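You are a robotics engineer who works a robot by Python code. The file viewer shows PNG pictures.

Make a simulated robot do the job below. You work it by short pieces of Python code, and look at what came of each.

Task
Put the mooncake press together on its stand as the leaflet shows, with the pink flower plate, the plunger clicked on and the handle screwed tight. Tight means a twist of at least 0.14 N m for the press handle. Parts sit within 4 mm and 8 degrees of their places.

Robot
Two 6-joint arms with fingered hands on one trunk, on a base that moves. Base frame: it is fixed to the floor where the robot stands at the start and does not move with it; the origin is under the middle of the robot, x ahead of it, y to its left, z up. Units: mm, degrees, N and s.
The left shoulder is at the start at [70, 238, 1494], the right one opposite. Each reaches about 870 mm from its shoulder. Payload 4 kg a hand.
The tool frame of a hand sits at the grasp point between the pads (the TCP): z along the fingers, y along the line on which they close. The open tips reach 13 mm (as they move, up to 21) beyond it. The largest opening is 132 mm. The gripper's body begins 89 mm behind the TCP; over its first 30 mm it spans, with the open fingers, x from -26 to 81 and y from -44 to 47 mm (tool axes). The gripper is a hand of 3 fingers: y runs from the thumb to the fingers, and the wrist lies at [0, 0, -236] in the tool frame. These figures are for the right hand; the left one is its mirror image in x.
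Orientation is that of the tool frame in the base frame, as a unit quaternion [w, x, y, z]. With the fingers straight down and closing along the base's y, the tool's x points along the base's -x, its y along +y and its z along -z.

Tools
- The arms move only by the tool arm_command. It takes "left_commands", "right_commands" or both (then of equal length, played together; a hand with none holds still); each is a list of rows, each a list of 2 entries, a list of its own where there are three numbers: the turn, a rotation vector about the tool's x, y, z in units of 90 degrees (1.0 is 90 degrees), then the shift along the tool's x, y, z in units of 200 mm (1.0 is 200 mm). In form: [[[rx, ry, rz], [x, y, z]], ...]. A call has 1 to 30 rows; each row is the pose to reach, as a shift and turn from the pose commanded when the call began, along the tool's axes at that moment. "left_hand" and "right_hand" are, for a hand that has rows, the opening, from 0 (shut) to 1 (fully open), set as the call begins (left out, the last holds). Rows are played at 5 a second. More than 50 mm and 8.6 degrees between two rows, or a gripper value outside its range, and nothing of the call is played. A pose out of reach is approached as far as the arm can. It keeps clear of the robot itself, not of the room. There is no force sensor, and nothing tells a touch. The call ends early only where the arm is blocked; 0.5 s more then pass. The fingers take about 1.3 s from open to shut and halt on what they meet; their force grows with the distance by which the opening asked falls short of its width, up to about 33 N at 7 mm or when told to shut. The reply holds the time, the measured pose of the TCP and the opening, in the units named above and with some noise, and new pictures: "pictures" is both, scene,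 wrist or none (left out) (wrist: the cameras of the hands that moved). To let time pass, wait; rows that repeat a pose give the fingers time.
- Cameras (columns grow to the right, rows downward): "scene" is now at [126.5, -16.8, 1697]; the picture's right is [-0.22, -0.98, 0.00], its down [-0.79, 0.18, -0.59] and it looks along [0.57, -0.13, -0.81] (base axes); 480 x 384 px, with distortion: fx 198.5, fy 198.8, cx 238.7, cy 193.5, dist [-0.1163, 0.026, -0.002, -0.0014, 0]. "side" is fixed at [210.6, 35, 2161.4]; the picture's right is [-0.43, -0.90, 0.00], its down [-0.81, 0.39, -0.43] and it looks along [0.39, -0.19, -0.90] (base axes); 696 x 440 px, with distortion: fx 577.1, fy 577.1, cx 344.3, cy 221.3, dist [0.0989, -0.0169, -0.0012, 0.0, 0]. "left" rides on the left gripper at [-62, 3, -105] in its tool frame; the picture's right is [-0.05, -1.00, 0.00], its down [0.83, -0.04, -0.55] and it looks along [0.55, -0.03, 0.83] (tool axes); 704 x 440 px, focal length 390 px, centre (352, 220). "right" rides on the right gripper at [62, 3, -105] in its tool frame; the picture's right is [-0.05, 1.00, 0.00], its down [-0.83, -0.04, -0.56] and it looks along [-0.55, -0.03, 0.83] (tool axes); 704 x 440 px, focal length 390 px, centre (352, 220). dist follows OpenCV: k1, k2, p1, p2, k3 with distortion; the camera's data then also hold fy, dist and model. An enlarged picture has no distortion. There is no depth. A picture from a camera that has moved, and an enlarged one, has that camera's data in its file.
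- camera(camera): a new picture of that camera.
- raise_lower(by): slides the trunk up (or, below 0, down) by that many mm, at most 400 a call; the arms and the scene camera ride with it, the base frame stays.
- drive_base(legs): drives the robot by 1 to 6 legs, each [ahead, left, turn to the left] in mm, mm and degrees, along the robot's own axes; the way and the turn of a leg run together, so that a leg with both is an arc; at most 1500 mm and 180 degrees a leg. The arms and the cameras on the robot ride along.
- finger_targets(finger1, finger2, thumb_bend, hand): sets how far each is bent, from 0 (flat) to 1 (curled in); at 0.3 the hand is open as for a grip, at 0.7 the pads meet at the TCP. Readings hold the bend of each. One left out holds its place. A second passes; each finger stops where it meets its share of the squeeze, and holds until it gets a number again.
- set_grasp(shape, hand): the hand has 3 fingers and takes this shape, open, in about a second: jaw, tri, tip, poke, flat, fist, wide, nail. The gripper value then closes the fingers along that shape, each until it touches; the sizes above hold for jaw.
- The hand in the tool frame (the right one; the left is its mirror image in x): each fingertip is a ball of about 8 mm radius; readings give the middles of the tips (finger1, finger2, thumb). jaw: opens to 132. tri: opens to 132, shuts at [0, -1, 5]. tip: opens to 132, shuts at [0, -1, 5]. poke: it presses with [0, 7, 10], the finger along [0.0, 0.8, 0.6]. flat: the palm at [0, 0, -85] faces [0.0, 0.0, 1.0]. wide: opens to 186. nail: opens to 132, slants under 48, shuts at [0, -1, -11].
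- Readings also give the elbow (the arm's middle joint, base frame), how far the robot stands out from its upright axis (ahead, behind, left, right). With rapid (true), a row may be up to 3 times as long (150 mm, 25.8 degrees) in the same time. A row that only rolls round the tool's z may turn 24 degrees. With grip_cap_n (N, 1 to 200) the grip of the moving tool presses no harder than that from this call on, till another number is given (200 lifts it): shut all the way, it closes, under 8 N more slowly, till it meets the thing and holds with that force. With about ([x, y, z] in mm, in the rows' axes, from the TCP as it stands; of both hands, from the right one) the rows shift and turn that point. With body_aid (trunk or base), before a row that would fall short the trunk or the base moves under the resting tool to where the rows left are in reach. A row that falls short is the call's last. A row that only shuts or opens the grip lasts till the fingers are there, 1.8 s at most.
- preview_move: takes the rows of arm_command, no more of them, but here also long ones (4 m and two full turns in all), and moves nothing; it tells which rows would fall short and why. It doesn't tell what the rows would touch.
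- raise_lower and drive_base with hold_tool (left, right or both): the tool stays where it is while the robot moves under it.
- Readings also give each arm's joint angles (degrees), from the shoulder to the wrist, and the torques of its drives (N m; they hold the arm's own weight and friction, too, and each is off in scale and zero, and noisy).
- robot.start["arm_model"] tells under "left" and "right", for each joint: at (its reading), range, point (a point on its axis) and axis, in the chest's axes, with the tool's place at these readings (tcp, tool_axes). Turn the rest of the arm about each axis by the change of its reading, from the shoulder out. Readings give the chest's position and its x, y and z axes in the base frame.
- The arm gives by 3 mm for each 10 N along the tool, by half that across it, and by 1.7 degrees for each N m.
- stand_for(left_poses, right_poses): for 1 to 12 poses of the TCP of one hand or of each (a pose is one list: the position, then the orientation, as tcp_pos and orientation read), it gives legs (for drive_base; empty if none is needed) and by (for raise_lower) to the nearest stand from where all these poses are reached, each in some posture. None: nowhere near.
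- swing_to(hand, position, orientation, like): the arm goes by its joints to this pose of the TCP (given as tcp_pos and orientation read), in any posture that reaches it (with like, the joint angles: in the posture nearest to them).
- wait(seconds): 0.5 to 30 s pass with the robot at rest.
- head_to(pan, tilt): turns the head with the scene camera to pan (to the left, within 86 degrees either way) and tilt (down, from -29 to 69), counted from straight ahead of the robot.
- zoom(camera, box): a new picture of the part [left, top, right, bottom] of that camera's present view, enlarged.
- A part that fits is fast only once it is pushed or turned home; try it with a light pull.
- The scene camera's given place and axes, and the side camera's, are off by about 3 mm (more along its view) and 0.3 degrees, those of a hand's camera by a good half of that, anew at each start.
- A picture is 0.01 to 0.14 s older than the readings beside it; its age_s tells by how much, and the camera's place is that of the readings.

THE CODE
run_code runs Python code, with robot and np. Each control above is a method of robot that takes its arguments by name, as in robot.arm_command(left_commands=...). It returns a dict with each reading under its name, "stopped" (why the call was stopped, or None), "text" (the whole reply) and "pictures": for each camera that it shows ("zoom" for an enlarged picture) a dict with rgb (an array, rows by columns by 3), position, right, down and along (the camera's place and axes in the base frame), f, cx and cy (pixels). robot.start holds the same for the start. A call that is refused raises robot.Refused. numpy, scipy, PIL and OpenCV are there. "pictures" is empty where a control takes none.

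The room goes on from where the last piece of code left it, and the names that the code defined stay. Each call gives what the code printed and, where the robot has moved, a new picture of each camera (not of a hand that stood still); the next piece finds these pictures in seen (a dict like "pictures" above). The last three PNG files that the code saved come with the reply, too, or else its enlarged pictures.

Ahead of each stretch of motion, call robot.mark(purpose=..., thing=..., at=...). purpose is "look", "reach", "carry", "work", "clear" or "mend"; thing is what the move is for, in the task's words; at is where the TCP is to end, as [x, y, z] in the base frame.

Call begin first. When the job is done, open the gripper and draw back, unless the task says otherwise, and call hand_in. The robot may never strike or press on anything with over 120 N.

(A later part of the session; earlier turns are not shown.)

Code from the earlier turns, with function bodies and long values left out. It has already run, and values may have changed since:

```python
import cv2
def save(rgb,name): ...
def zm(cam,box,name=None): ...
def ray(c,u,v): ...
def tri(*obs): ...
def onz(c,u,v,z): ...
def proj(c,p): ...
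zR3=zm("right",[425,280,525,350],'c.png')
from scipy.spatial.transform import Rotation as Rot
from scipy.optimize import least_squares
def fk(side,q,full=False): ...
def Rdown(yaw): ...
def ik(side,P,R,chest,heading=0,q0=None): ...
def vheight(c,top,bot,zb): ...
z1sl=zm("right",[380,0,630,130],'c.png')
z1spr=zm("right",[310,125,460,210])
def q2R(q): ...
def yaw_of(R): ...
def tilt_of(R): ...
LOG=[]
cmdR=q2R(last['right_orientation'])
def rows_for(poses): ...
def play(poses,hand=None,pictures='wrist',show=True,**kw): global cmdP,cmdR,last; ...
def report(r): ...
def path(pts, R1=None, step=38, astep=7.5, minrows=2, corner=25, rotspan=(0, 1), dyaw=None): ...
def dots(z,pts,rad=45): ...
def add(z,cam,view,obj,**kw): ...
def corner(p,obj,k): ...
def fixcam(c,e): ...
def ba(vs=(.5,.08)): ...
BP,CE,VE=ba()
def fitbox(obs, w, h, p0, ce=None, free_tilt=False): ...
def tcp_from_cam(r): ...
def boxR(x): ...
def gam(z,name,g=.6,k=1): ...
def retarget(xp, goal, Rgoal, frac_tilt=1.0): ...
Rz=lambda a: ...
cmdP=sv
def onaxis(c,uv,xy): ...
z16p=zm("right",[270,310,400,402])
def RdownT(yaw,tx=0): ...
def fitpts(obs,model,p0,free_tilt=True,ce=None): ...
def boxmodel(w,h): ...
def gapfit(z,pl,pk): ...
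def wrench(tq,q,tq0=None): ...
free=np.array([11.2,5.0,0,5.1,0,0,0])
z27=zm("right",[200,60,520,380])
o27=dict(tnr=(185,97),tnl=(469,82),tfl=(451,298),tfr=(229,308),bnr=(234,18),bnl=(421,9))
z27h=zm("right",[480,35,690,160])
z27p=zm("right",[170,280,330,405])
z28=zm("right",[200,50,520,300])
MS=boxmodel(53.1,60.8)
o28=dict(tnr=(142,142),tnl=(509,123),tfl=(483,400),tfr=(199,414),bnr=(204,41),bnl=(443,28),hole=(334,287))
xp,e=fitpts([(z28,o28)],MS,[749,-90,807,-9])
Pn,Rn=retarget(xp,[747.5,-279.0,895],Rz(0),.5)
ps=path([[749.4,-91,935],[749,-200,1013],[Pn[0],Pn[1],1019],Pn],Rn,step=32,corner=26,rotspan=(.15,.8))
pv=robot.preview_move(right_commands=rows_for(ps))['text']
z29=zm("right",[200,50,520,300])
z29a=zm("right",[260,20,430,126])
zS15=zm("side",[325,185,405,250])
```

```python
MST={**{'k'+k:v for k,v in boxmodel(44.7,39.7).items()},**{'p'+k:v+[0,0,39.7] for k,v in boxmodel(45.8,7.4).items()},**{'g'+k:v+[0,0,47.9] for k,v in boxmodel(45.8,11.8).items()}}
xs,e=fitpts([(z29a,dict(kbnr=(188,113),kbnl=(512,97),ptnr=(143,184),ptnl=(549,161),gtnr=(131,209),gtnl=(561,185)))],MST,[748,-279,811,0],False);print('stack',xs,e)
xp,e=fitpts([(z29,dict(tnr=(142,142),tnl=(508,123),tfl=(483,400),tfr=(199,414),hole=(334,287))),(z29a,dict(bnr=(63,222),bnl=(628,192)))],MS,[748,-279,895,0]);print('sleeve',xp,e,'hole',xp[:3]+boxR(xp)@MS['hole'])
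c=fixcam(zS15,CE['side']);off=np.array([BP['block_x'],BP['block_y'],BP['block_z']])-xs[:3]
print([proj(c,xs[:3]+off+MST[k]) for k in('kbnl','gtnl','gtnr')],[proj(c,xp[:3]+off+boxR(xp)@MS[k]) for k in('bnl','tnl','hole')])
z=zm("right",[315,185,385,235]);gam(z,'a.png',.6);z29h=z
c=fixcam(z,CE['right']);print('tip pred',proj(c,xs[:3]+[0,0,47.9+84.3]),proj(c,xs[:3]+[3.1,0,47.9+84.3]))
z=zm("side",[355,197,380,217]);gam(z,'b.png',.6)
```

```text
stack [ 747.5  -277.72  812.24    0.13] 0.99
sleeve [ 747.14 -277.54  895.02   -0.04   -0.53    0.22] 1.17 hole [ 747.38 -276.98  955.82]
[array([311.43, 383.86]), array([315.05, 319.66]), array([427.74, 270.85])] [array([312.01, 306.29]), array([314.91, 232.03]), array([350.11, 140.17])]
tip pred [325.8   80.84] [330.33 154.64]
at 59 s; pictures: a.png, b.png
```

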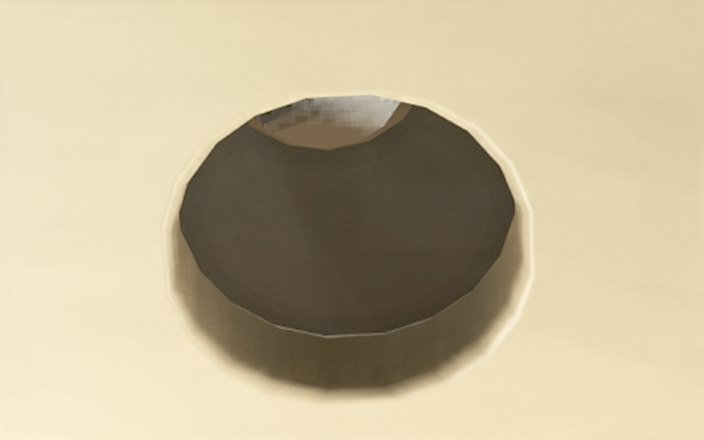

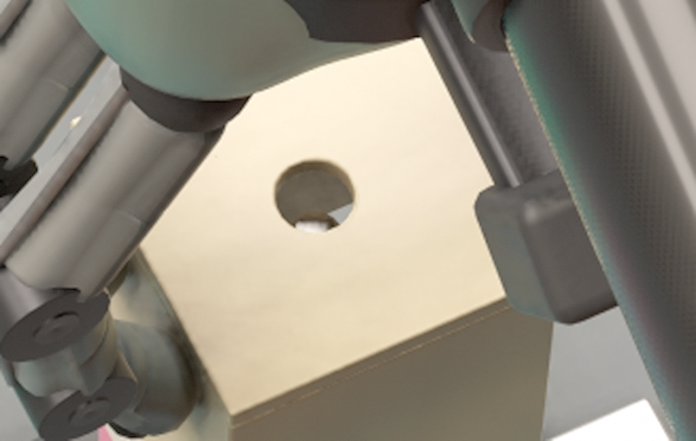

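```python
Pn,Rn=retarget(xp,[xs[0],xs[1],xp[2]],Rz(xs[3]),1);print(Pn-cmdP)
p0=cmdP.copy()
r=play([(np.r_[Pn[:2],p0[2]+d],Rn) for d in (-2,-5,-8,-12,-16,-19,-22,-25,-28)])
print(wrench(LOG[-1]['tq'],LOG[-1]['q'],free))
z30=zm("right",[200,50,520,300]);gam(z30,'a.png',1.2)
z30a=zm("right",[260,20,430,126]);gam(z30a,'b.png',.7)
zS16=zm("side",[325,185,405,250]);gam(zS16,'c.png',.8)
```

```text
[ 0.16 -0.68 -0.01]
t 60.8 stopped None cmd [ 747.68 -280.19  921.57] 0.41 tcp [748.0, -278.7, 921.0] yaw 0.45 tilt [0.22 1.72] gap 49.1
   tips [[11.7, 33.4, 5.5], [-12.7, 33.0, 5.6], [0.7, -31.7, 4.3]] q [17.0, 24.7, 0.0, 77.9, 25.4, -95.7, -95.3] tq [10.94, 5.4, -0.02, 5.5, 0.05, 0.05, -0.01] chest [249.3, 124.2, 1423.9]
[ 0.84  0.2  -0.96]
at 61 s; pictures: scene, right, side, a.png, b.png, c.png
```

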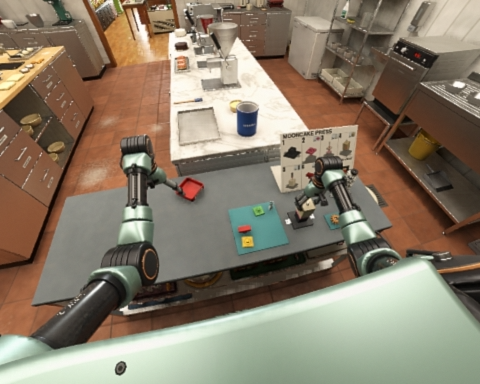

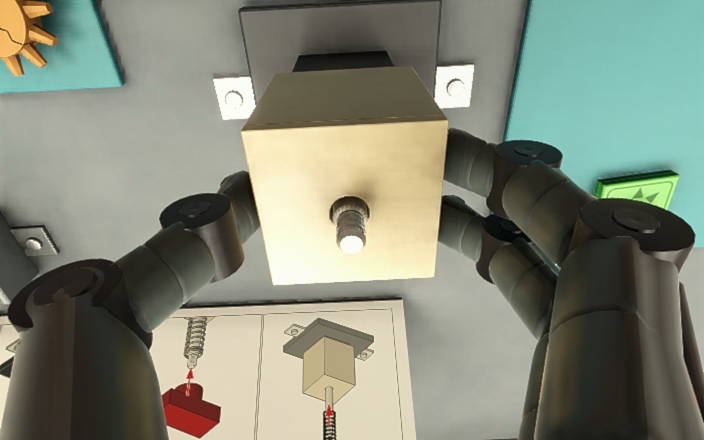

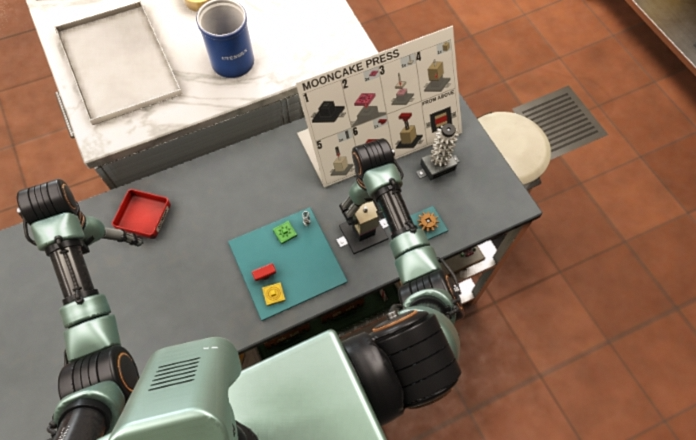

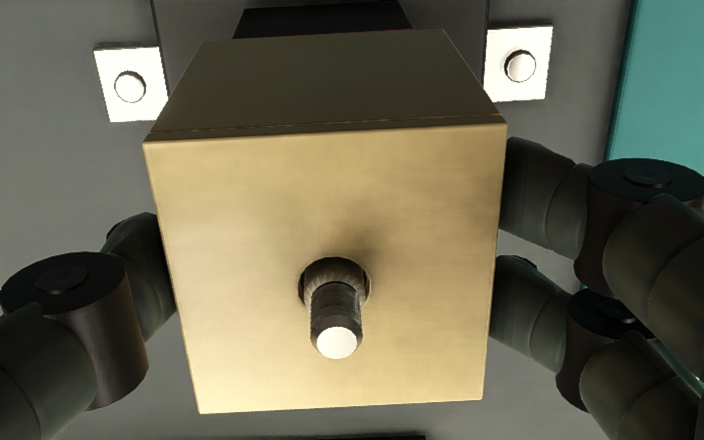

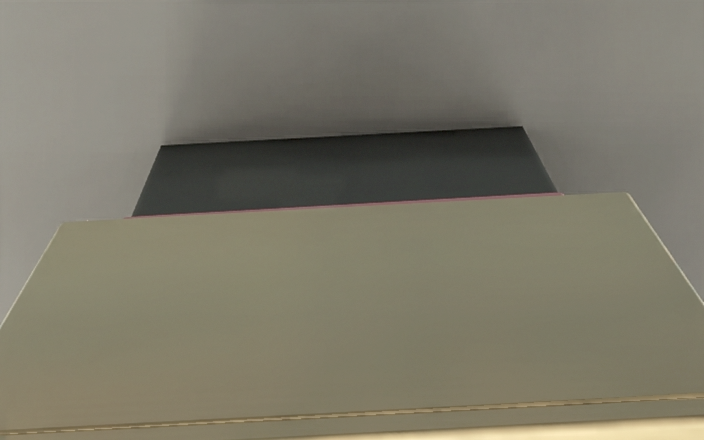

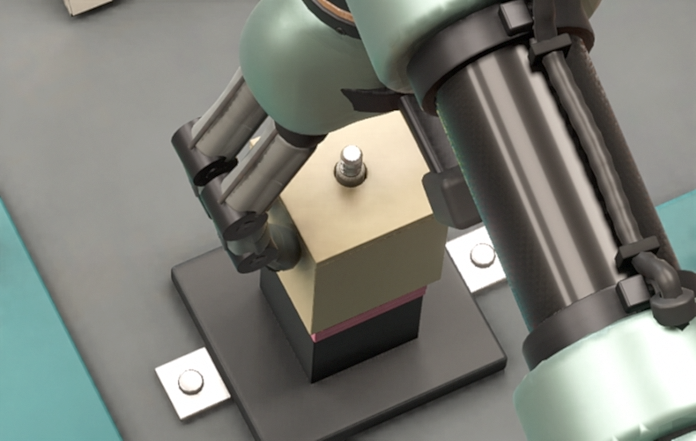

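```python
p0=cmdP.copy()
r=play([(p0+[0,0,d],cmdR) for d in (-4,-9,-15,-22,-30,-38,-44,-48,-50.5)])
print(wrench(LOG[-1]['tq'],LOG[-1]['q'],free))
z31=zm("right",[160,0,540,440]);gam(z31,'a.png',1)
zS17=zm("side",[325,185,405,250]);gam(zS17,'b.png',.8)
z=zm("scene",[283,195,323,228]);gam(z,'c.png',.7)
```

```text
t 62.9 stopped None cmd [ 747.68 -280.19  871.07] 0.41 tcp [746.1, -279.9, 870.1] yaw 0.45 tilt [0.34 1.72] gap 49.1
   tips [[11.7, 33.4, 5.5], [-12.7, 33.0, 5.6], [0.7, -31.7, 4.3]] q [17.4, 22.0, 0.0, 68.9, 22.7, -87.5, -98.2] tq [10.59, 5.06, 0.6, 5.22, 0.05, -0.06, 0.01] chest [249.3, 124.3, 1423.9]
[ 0.97 -0.12 -0.31]
at 63 s; pictures: scene, right, side, a.png, b.png, c.png
```

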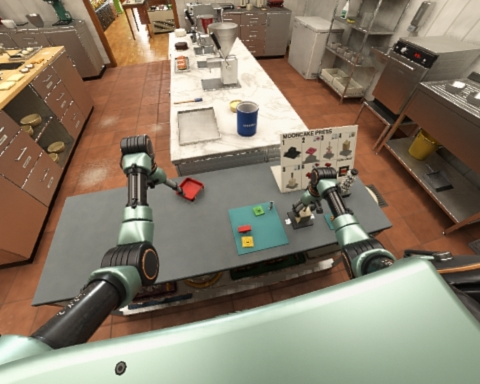

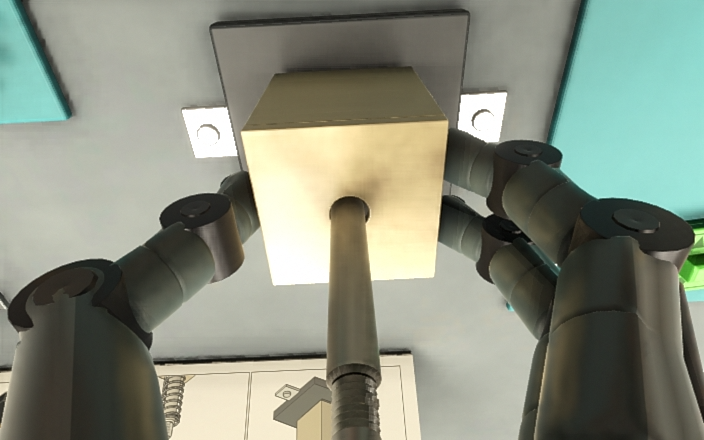

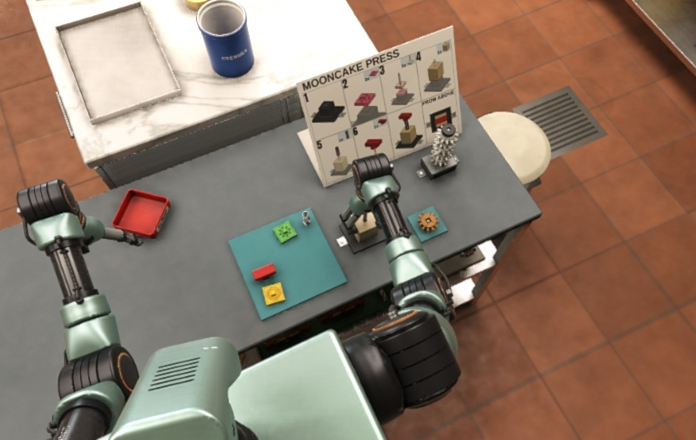

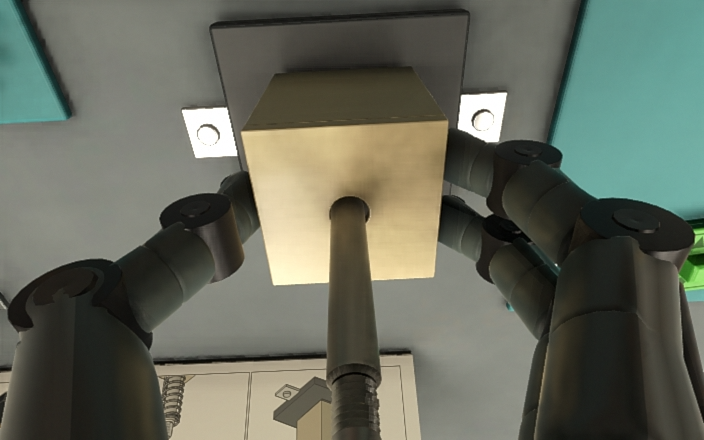

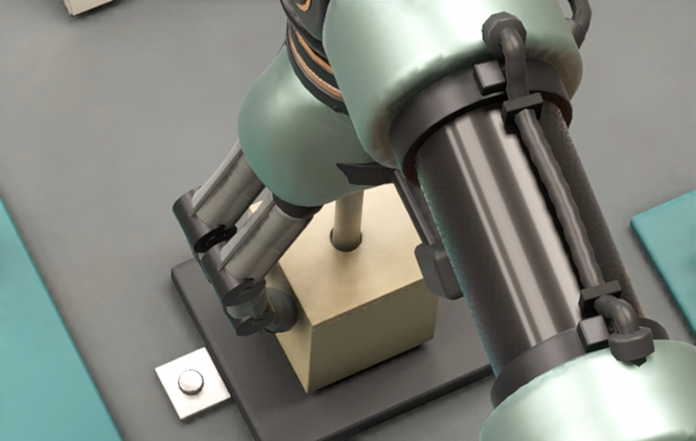

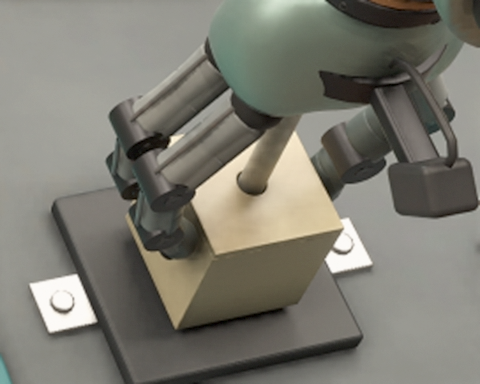

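```python
p0=cmdP.copy()
r=play([(p0+[0.2,0.2,d],cmdR) for d in (-1.2,-2.4)])
print(wrench(LOG[-1]['tq'],LOG[-1]['q'],free))
z32=zm("right",[160,0,540,440]);gam(z32,'a.png',1)
zS18=zm("side",[325,185,405,250]);gam(zS18,'b.png',.8)
```

```text
t 63.5 stopped None cmd [ 747.88 -279.99  868.67] 0.41 tcp [747.4, -280.4, 867.9] yaw 0.45 tilt [0.34 1.72] gap 49.1
   tips [[11.7, 33.4, 5.5], [-12.7, 33.0, 5.6], [0.7, -31.7, 4.3]] q [17.5, 21.9, 0.0, 68.4, 22.6, -87.2, -98.4] tq [10.81, 4.31, 0.0, 4.28, -0.03, 0.22, -0.12] chest [249.1, 124.4, 1423.9]
[-1.63 -0.02  3.45]
at 64 s; pictures: scene, side, a.png, b.png
```

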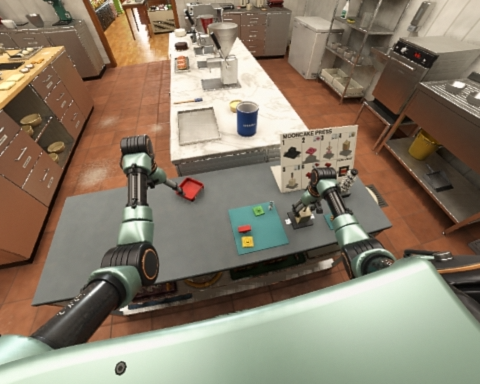

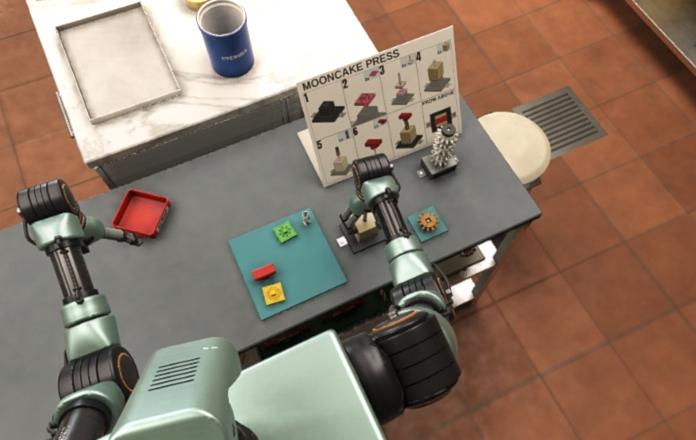

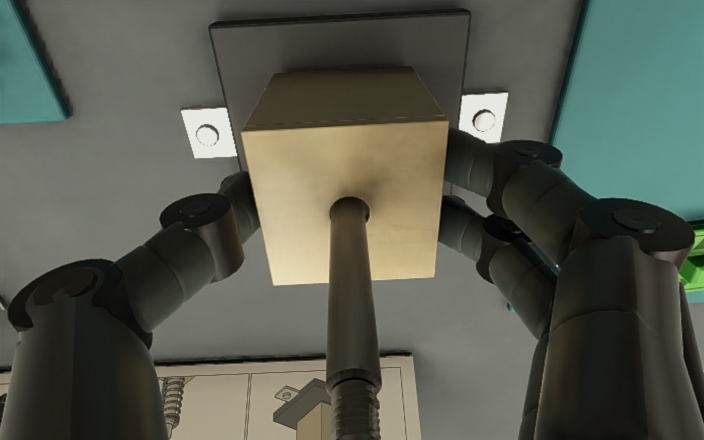

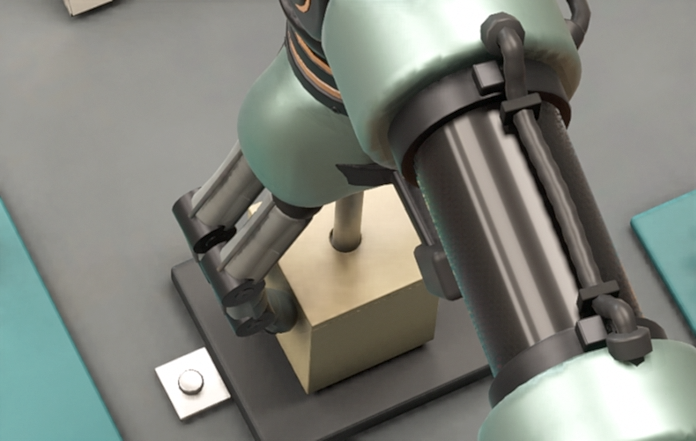

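```python
F=lambda z: fixcam(z,CE['right'])
ptop,e=tri((F(z16p),265,373),(F(z27p),319,372),(F(z1spr),175,326),(F(zR3),271,340));print('spring top',ptop,e)
for z,w in ((z16p,128),(z27p,138),(z1spr,108),(zR3,89)):
    c=F(z);print('dia',w*((ptop-c['position'])@c['along'])/c['f'])
for z,uv in ((z16p,(290,68)),(z27p,(390,70))): print('base',onz(F(z),*uv,807.5))
print('pin top',onaxis(F(z27p),(376,142),ptop[:2]),onaxis(F(z16p),(286,148),ptop[:2]))
# handle: corners of the flat top
for a,b in (((431,82),(117,195)),((655,76),(636,93)),((629,171),(594,296))):
    print(tri((F(z1sl),*a),(F(z27h),*b)))
def overlay(z,ptsets,name,k=1,g=.8,ce=None):
    c=fixcam(z,CE['right'] if ce is None else ce);im=cv2.resize(z['rgb'],None,fx=k,fy=k,interpolation=cv2.INTER_CUBIC);im=(255*(im/255.)**g).astype(np.uint8)
    for pts in ptsets:
        cv2.polylines(im,[(np.array([proj(c,p)+.5 for p in pts])*k*16-8).round().astype(np.int32)],True,(0,255,255),1,cv2.LINE_AA,4)
    save(im,name)
def circ(c,r,R=np.eye(3)): return [np.array(c)+R@[r*np.cos(a),r*np.sin(a),0] for a in np.linspace(0,2*np.pi,40)]
def rect(c,a,b,yaw): return [np.array(c)+Rz(yaw)@[sx*a/2,sy*b/2,0] for sx,sy in((1,1),(1,-1),(-1,-1),(-1,1))]
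overlay(z27p,[circ(ptop,8),circ(np.r_[ptop[:2],807.5],8)],'a.png')
```

```text
spring top [ 832.44 -157.12  859.9 ] [0.83 0.02 1.14 0.32]
dia 17.089481120738842
dia 17.355105692441924
dia 16.838709960258218
dia 17.25689239119813
base [ 831.98 -158.11  807.5 ]
base [ 832.23 -157.54  807.5 ]
pin top (np.float64(822.2), np.float64(0.6)) (np.float64(822.8), np.float64(4.2))
(array([735.85, -30.69, 833.33]), array([0.43, 0.43]))
(array([737.68,  20.61, 830.72]), array([0.37, 0.37]))
(array([757.99,  20.16, 831.86]), array([0.38, 0.38]))
at 64 s; pictures: a.png
```

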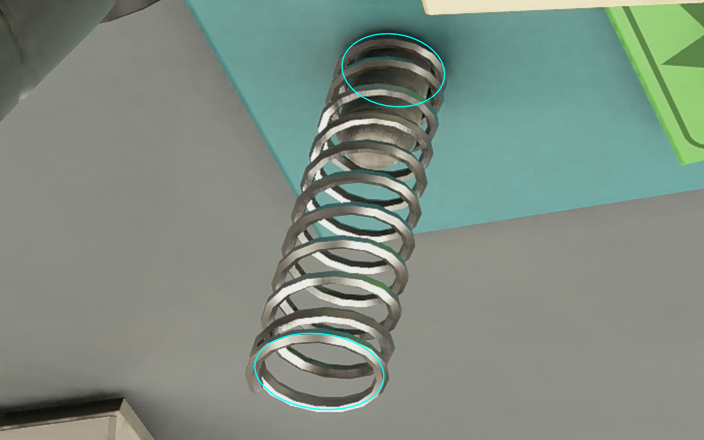

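```python
robot.mark(purpose="clear",thing="sleeve",at=[747.9,-280,975])
r=play([(cmdP,cmdR)],hand=0.53,show=False)
z33=zm("right",[160,0,540,440]);gam(z33,'a.png',1)
robot.mark(purpose="reach",thing="spring",at=[832.3,-159.8,853])
ps=path([[747.9,-280,982],[815,-183,958],[832.5,-159.6,930],[832.5,-159.6,886]],RdownT(0,1.0),step=38,corner=22,rotspan=(.3,.9))
print(np.array([p for p,_ in ps]));pv=robot.preview_move(right_commands=rows_for(ps))['text'];print(pv)
if 'every row' in pv:
    r=play(ps)
    z34=zm("right",[270,90,430,230]);gam(z34,'b.png',1)
    zS19=zm("side",[330,190,400,250]);gam(zS19,'c.png',.8)
```

```text
[[ 747.88 -279.99  878.91]
 [ 747.89 -279.99  896.66]
 [ 747.89 -279.99  921.15]
 [ 747.9  -280.    951.14]
 [ 755.26 -269.35  978.19]
 [ 775.34 -240.33  972.18]
 [ 795.36 -211.4   965.03]
 [ 813.93 -184.78  955.74]
 [ 827.44 -166.36  936.77]
 [ 832.31 -159.85  913.97]
 [ 832.5  -159.6   896.23]
 [ 832.5  -159.6   886.  ]]
every row is in reach
right fingertips at the last pose, as now bent (base frame): [[820.0, -116.0, 881.0], [844.0, -117.0, 881.0], [832.0, -202.0, 881.0]]
t 67.6 stopped None cmd [ 832.5 -159.6  886. ] -0.0 tcp [830.6, -158.9, 885.5] yaw -0.23 tilt [0.   1.03] gap 69.2
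   tips [[11.7, 43.5, 5.6], [-12.2, 43.2, 5.1], [0.0, -43.5, 4.3]] q [33.5, 5.4, 0.0, 52.6, 5.5, -86.1, -93.2] tq [14.1, 0.78, -0.01, 5.67, 0.1, -0.03, -0.01] chest [249.9, 125.9, 1423.3]
at 68 s; pictures: scene, right, side, a.png, b.png, c.png
```

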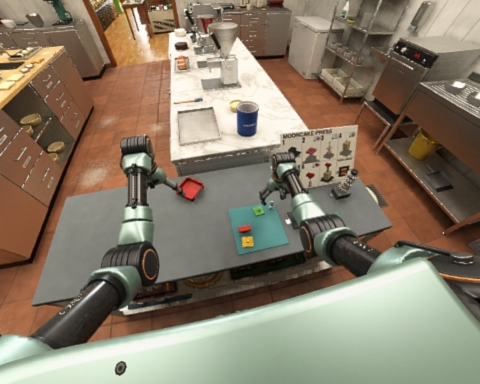

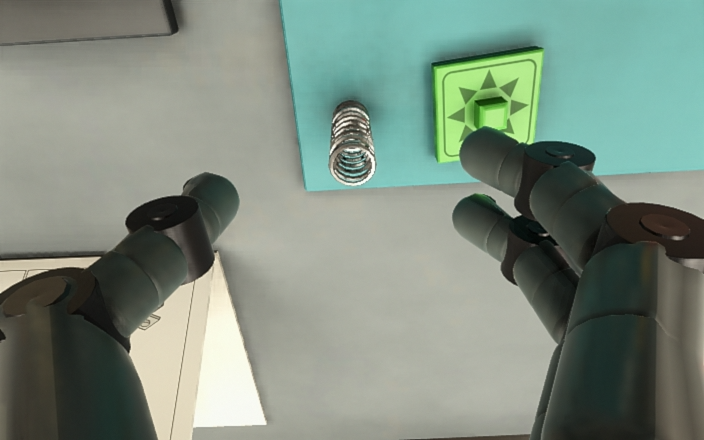

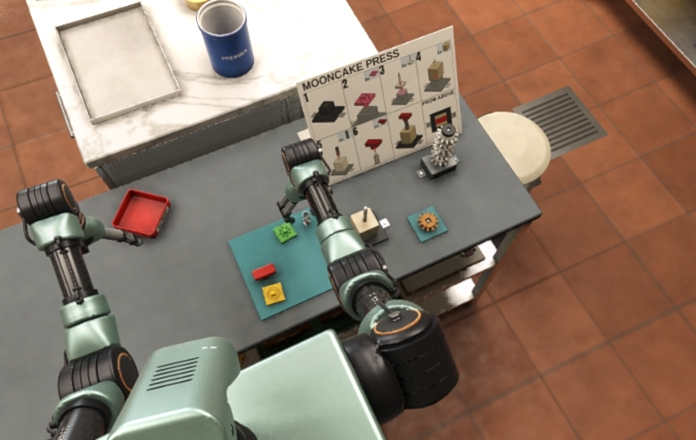

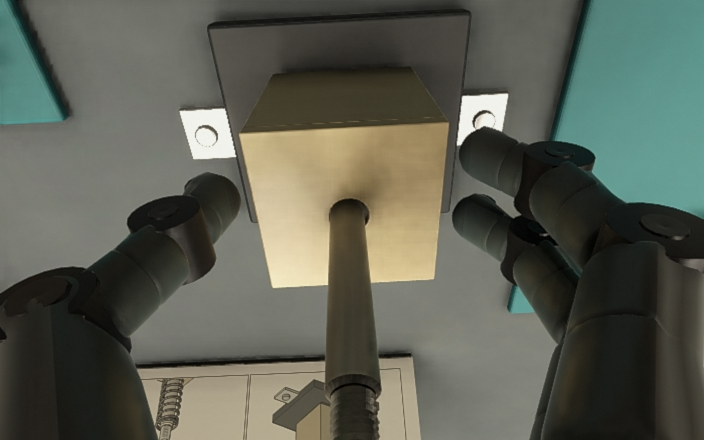

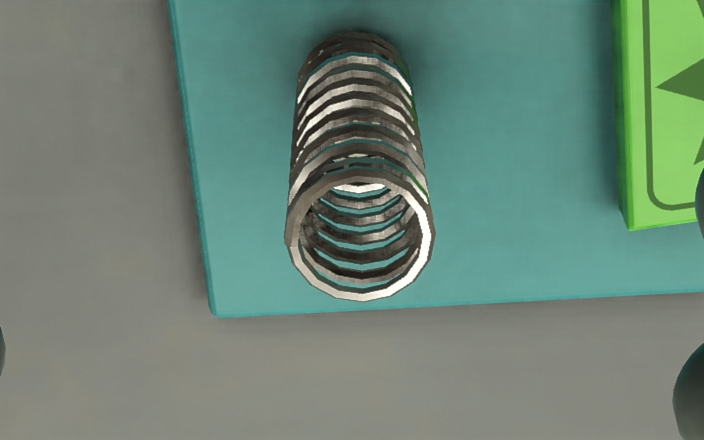

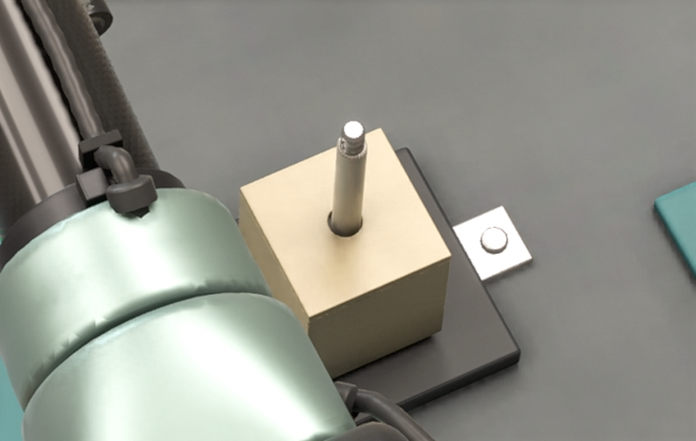

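```python
LL=[L for L in LOG if L['cam']]
CAMP=np.mean([L['R'].T@(L['cam']['position']-L['P']) for L in LL],0)
CAMR=Rot.from_matrix([L['R'].T@np.array([L['cam'][k] for k in('right','down','along')]).T for L in LL]).mean().as_matrix()
print(CAMP,np.std([L['R'].T@(L['cam']['position']-L['P']) for L in LL],0),CAMR)
def campose(z):
    # TCP pose that goes with this picture's camera
    R=Rot.from_matrix(np.array([z[k] for k in('right','down','along')]).T).as_matrix()@CAMR.T
    return z['position']-R@CAMP,R
c=F(z34);pt=onz(c,360,235,860);pb=onz(c,352,80,807.5);print(pt,pb,'dia',148*((pt-c['position'])@c['along'])/c['f'])
Pm,Rm=campose(z34);print(Pm,pt-Pm)
d=pt-Pm
r=play(path([[cmdP[0]+d[0]-0.3,cmdP[1]+d[1]-2.2,854]],step=9),hand=0.27)
z35=zm("right",[250,110,460,290]);gam(z35,'a.png',.9)
```

```text
[  62.02    3.19 -105.33] [0.79 0.89 0.75] [[-0.05 -0.83 -0.55]
 [ 1.   -0.04 -0.03]
 [-0.   -0.55  0.83]]
[ 831.82 -157.1   860.  ] [ 831.18 -157.5   807.5 ] dia 17.067619910881138
[ 831.37 -159.14  885.27] [  0.44   2.03 -25.27]
t 69.2 stopped None cmd [ 832.64 -159.77  854.  ] -0.0 tcp [832.0, -159.7, 853.1] yaw -0.23 tilt [0.12 1.03] gap 36.0
   tips [[12.3, 24.8, 5.4], [-11.8, 26.0, 5.1], [0.6, -27.3, 4.3]] q [35.7, 5.1, 0.0, 43.1, 5.2, -78.7, -93.8] tq [14.93, 0.26, 0.14, 5.61, -0.03, -0.02, -0.01] chest [249.9, 125.9, 1423.3]
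at 69 s; pictures: scene, right, side, a.png
```

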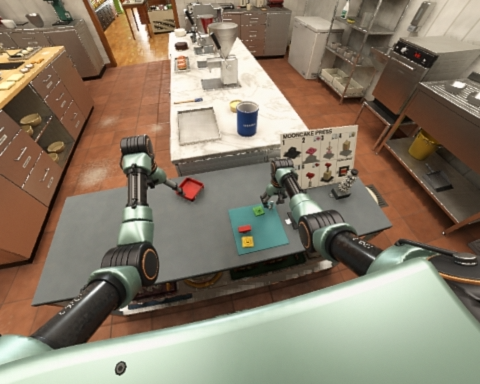

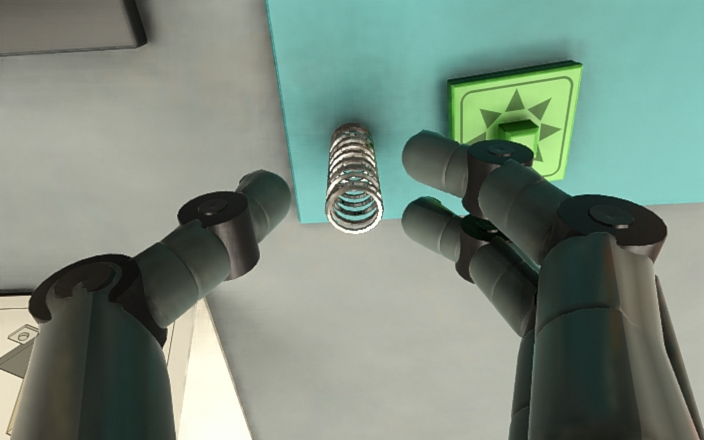

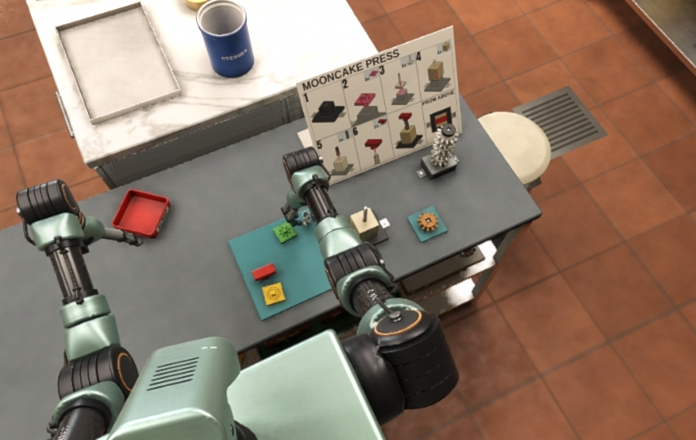

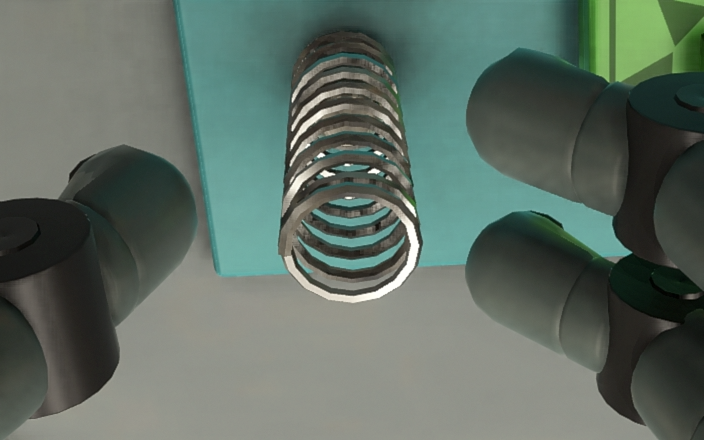

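```python
r=play([(cmdP,cmdR)],hand=0,grip_cap_n=8)
z36=zm("right",[250,110,460,290]);gam(z36,'a.png',.9)
```

```text
t 71.0 stopped None cmd [ 832.64 -159.77  854.  ] -0.0 tcp [831.9, -159.7, 853.1] yaw -0.23 tilt [0.12 1.03] gap 10.9
   tips [[12.0, 14.4, 4.8], [-11.4, 15.5, 5.1], [-0.2, -10.9, 3.0]] q [35.6, 5.1, 0.0, 43.2, 5.2, -78.7, -93.8] tq [14.82, 1.12, 0.04, 5.3, 0.05, -0.09, 0.03] chest [249.9, 125.8, 1423.3]
at 71 s; pictures: scene, right, side, a.png
```

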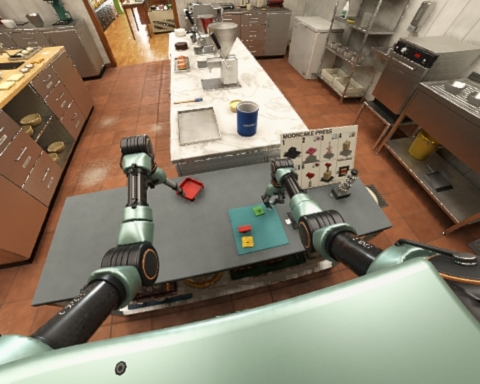

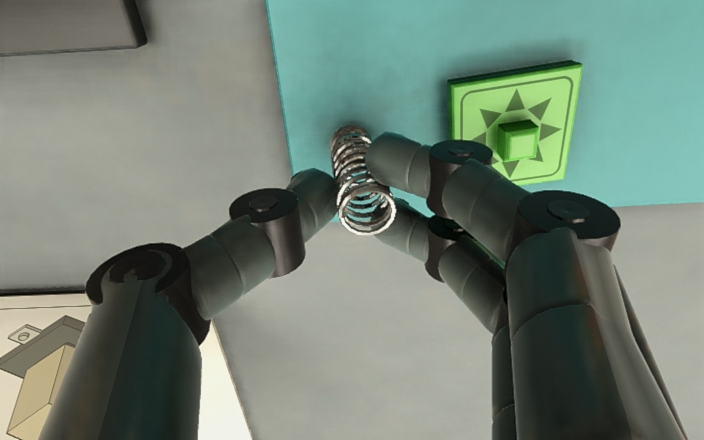

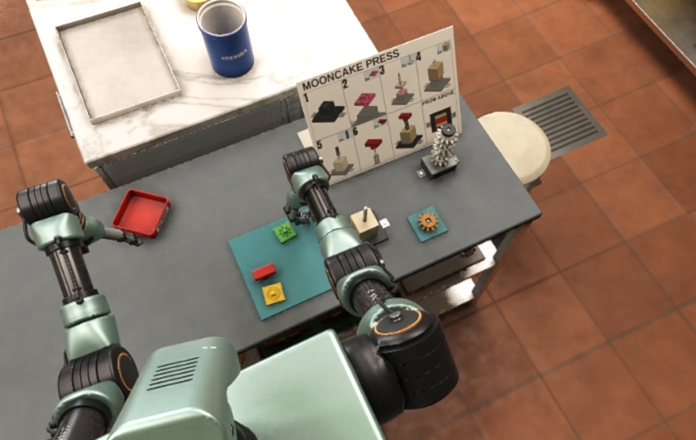

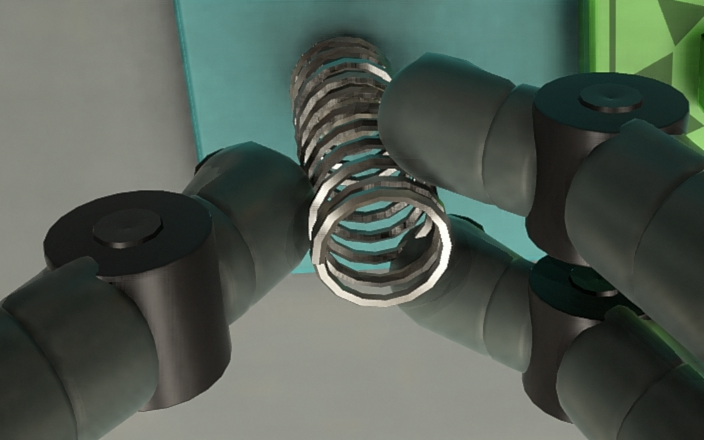

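```python
robot.mark(purpose="carry",thing="spring",at=[747.5,-283,923])
p0=cmdP.copy()
r=play([(p0+[0,0.06*d,d],cmdR) for d in (3,8,15,23,30)])
z37=zm("right",[250,110,460,290]);gam(z37,'a.png',.9)
zS20=zm("side",[280,190,330,235]);gam(zS20,'b.png',.8)
zC20=zm("scene",[252,185,292,217]);gam(zC20,'c.png',.8)
```

```text
t 72.4 stopped None cmd [ 832.64 -157.97  884.  ] -0.0 tcp [832.3, -158.0, 882.7] yaw -0.23 tilt [0.12 1.03] gap 10.4
   tips [[12.0, 14.4, 4.8], [-11.4, 15.5, 5.1], [-0.2, -10.9, 3.0]] q [33.4, 5.2, 0.0, 52.3, 5.4, -85.6, -93.1] tq [15.15, 1.2, 0.04, 4.92, 0.08, 0.11, 0.0] chest [249.6, 125.9, 1423.3]
at 72 s; pictures: scene, right, side, a.png, b.png, c.png
```

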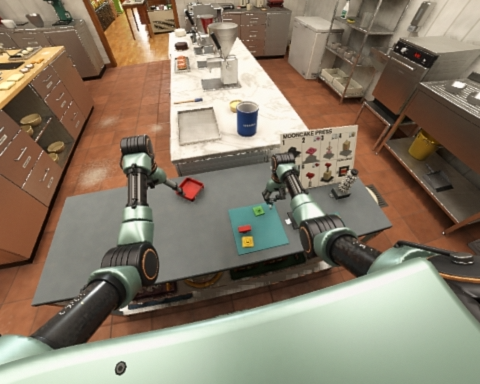

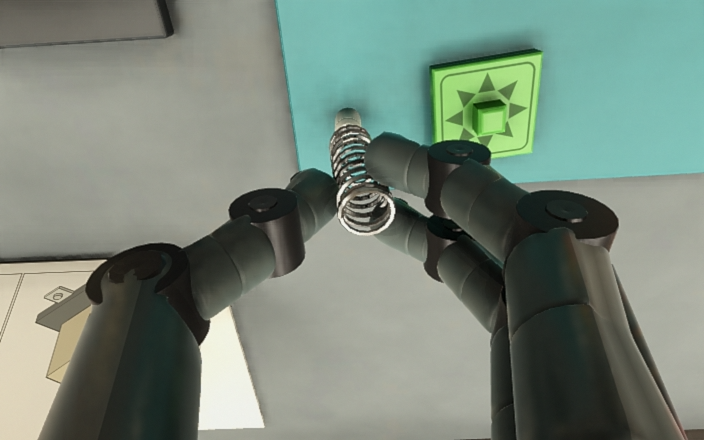

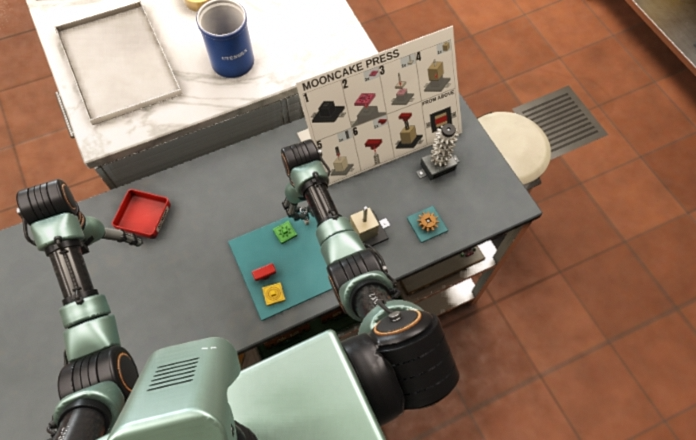

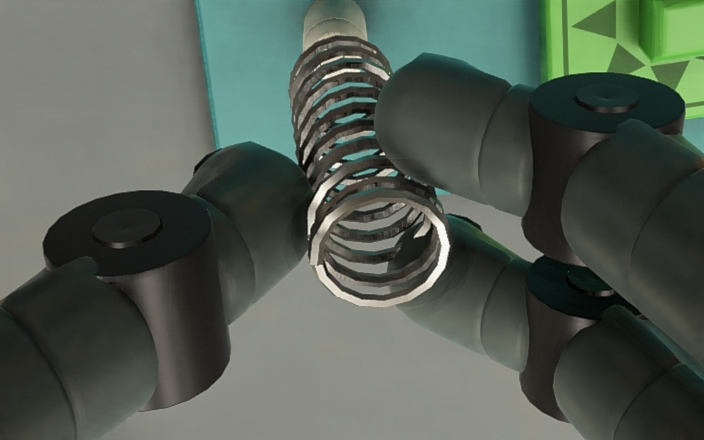

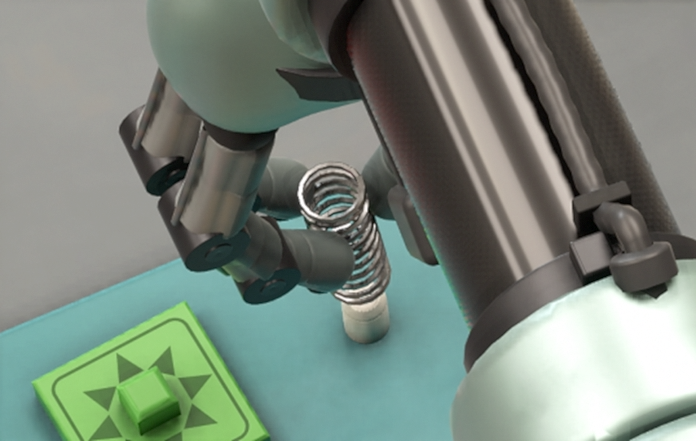

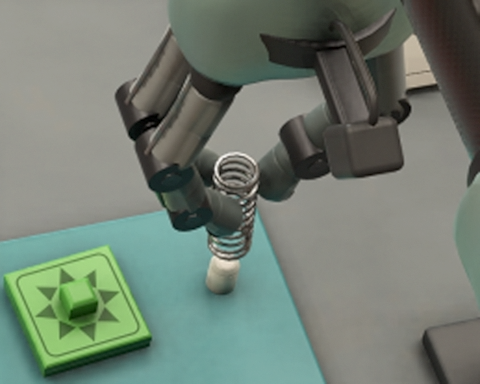

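```python
def springpose(z,top,botnear,zt):
    c=F(z);pt=onz(c,*top,zt)
    def f(a):
        ax=np.array([a[0],a[1],1.]);ax/=np.linalg.norm(ax);pb=pt-52.5*ax
        Rr=Rot.align_vectors([ax],[[0,0,1]])[0].as_matrix()
        uv=np.array([proj(c,p) for p in circ(pb,8.55,Rr)])
        return [uv[:,0].min()-botnear[0],uv[:,1].min()-botnear[1]]
    a=least_squares(f,[0,0],diff_step=None).x;ax=np.array([a[0],a[1],1.]);ax/=np.linalg.norm(ax)
    return pt,pt-52.5*ax,ax
P5,_=campose(z35);P7,R7=campose(z37)
t0,b0,a0=springpose(z35,(351,244),(292,31),P5[2]+6.9);print(t0-P5,b0-P5,np.degrees(a0[:2]))
t1,b1,a1=springpose(z37,(379,248),(289,37),P7[2]+7.2);print(t1-P7,b1-P7,np.degrees(a1[:2]))
ax=a1-(a0-[0,0,1]);ax/=np.linalg.norm(ax);bb=t1-52.5*ax;print(np.degrees(ax[:2]),bb-P7)
dR=Rot.align_vectors([[0,0,1]],[ax])[0].as_matrix()
SB=R7.T@(bb-P7);ST=R7.T@(t1-P7)
Rn=dR@cmdR;Pn=np.array([747.5,-278.9,951.5])-dR@(bb-P7)+[0.4,-0.5,0.8];print(Pn,yaw_of(Rn),tilt_of(Rn))
ps=path([[826,-165,965],[775,-243,1012],[Pn[0],Pn[1],1014],Pn],Rn,step=32,corner=30,rotspan=(.1,.8))
print(np.array([p for p,_ in ps]));pv=robot.preview_move(right_commands=rows_for(ps))['text'];print(pv)
if 'every row' in pv:
    r=play(ps)
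    z38=zm("right",[250,60,460,260]);gam(z38,'a.png',.9)
    zS21=zm("side",[335,175,400,240]);gam(zS21,'b.png',.8)
    zC21=zm("scene",[290,180,330,212]);gam(zC21,'c.png',.8)
```

```text
[-0.44  2.2   6.9 ] [  0.63   1.93 -45.59] [-1.17  0.29]
[0.16 5.52 7.2 ] [  1.44   1.32 -45.12] [-1.4   4.58]
[-0.23  4.29] [  0.37   1.59 -45.15]
[ 747.71 -284.37  997.21] 0.008755829927209682 [-0.23  5.29]
[[ 831.9  -158.76  893.1 ]
 [ 830.58 -160.15  909.19]
 [ 828.75 -162.08  931.41]
 [ 824.22 -168.11  957.29]
 [ 812.15 -186.19  977.69]
 [ 796.88 -209.54  991.84]
 [ 781.93 -232.39 1004.79]
 [ 767.56 -254.28 1011.89]
 [ 755.27 -272.9  1012.88]
 [ 747.77 -284.28 1006.36]
 [ 747.71 -284.37  997.21]]
every row is in reach
right fingertips at the last pose, as now bent (base frame): [[735.0, -270.0, 993.0], [759.0, -269.0, 993.0], [747.0, -295.0, 993.0]]
t 75.1 stopped None cmd [ 747.71 -284.37  997.21] 0.01 tcp [746.8, -284.5, 996.4] yaw -0.10 tilt [-0.22  5.15] gap 10.3
   tips [[11.7, 13.5, 4.9], [-11.4, 15.5, 5.1], [-0.2, -10.9, 3.0]] q [19.2, 30.9, 0.0, 85.7, 35.6, -105.6, -90.8] tq [10.9, 6.23, -0.33, 4.76, 0.04, 0.03, -0.08] chest [249.3, 124.3, 1423.6]
at 75 s; pictures: scene, right, side, a.png, b.png, c.png
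```

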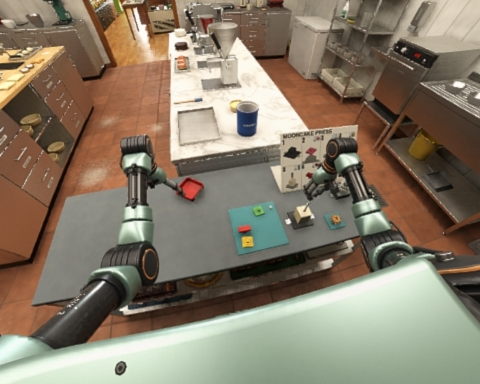

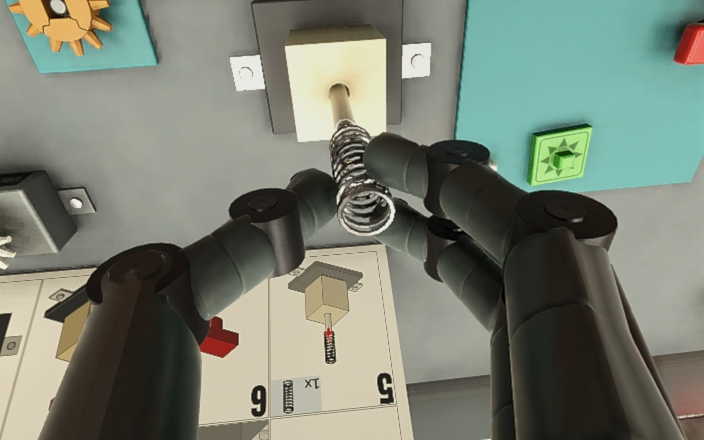

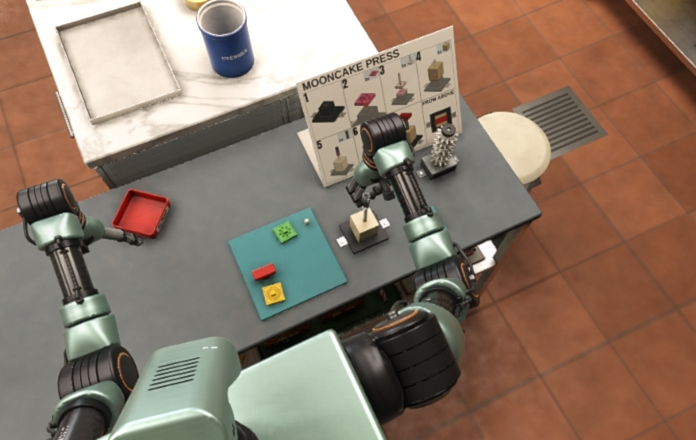

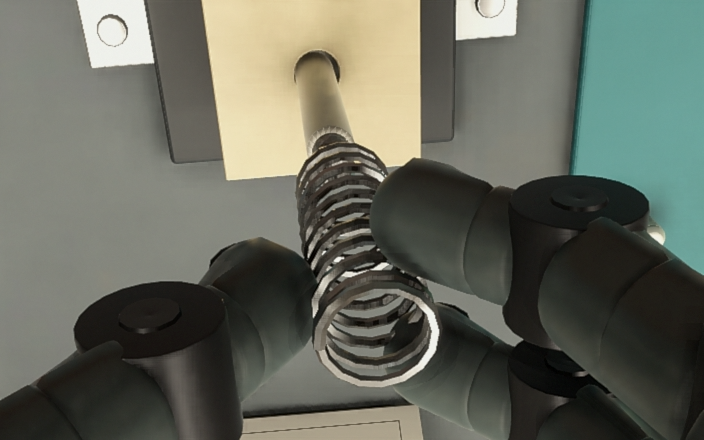

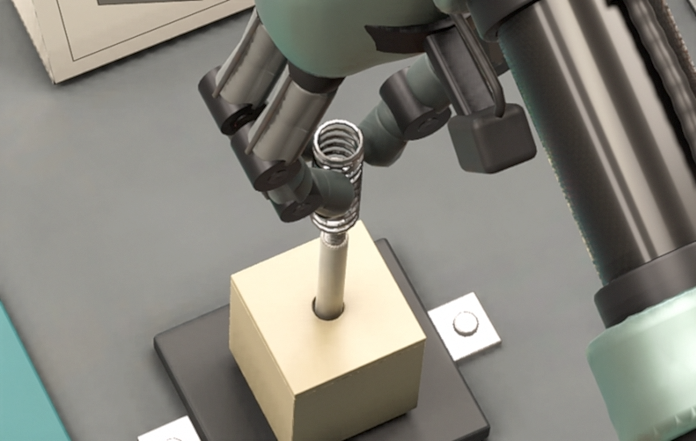

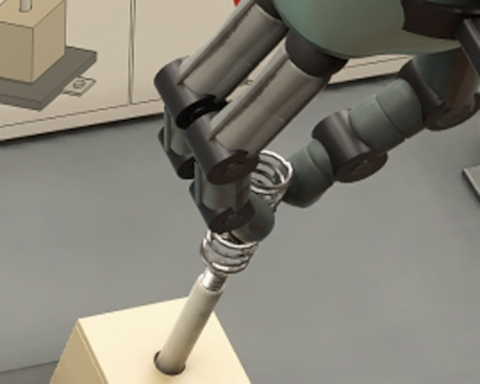

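```python
z38a=zm("right",[260,15,420,165]);
P8,R8=campose(z38a);sb=P8+R8@SB;st=P8+R8@ST;print('spring bottom',sb,'top',st)
gam(z38a,'a.png',1.1,1.5)
```

```text
spring bottom [ 745.58 -279.32  951.17] top [ 745.68 -279.39 1003.67]
at 75 s; pictures: a.png
```

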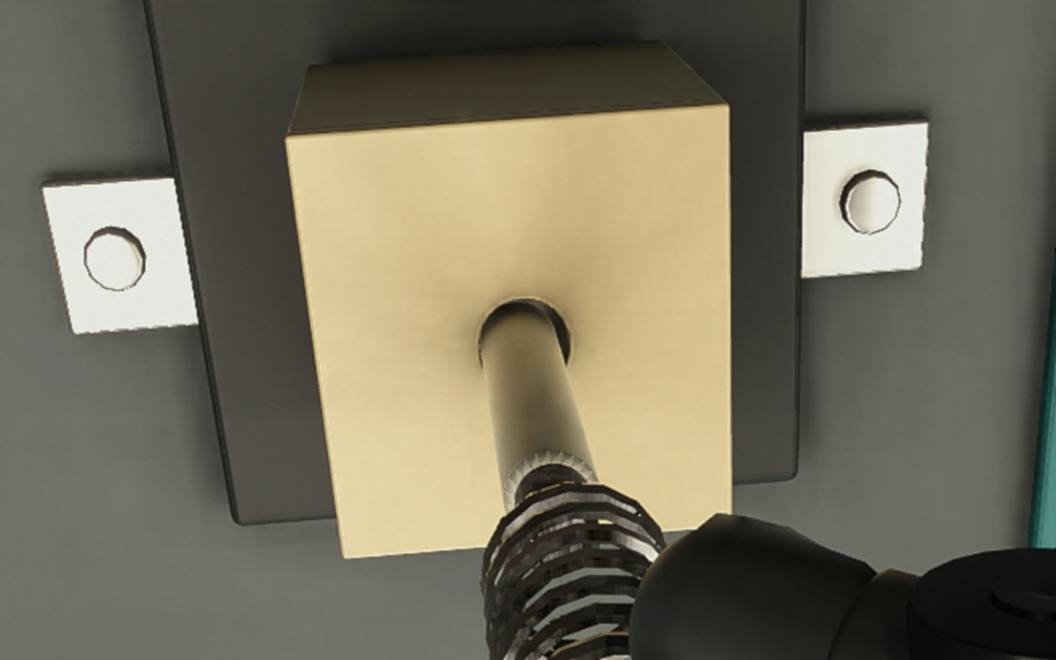

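```python
k=lambda u,v:((u+.5)/1.5-.5,(v+.5)/1.5-.5)
xs2,e=fitpts([(z38a,dict(tnr=k(285,138),tnl=k(729,104),tfr=k(343,559),bnr=k(309,66),bnl=k(663,41),hole=k(524,342)))],MS,[747,-279,815,0],False);print(xs2,e)
c=F(z38a);zsh=xs2[2]+60.8+55
sh=onz(c,*k(551,496),zsh);print('shoulder',sh,'spring',sb,'d',sh-sb)
overlay(z38a,[circ(sh,5),circ(sb,8.55),circ(np.r_[sh[:2],zsh+12],3.1)],'a.png',1.5,1.1)
```

```text
[ 745.55 -279.49  816.24   -0.  ] 0.72
shoulder [ 745.87 -280.18  932.04] spring [ 745.58 -279.32  951.17] d [  0.28  -0.86 -19.12]
at 75 s; pictures: a.png
```

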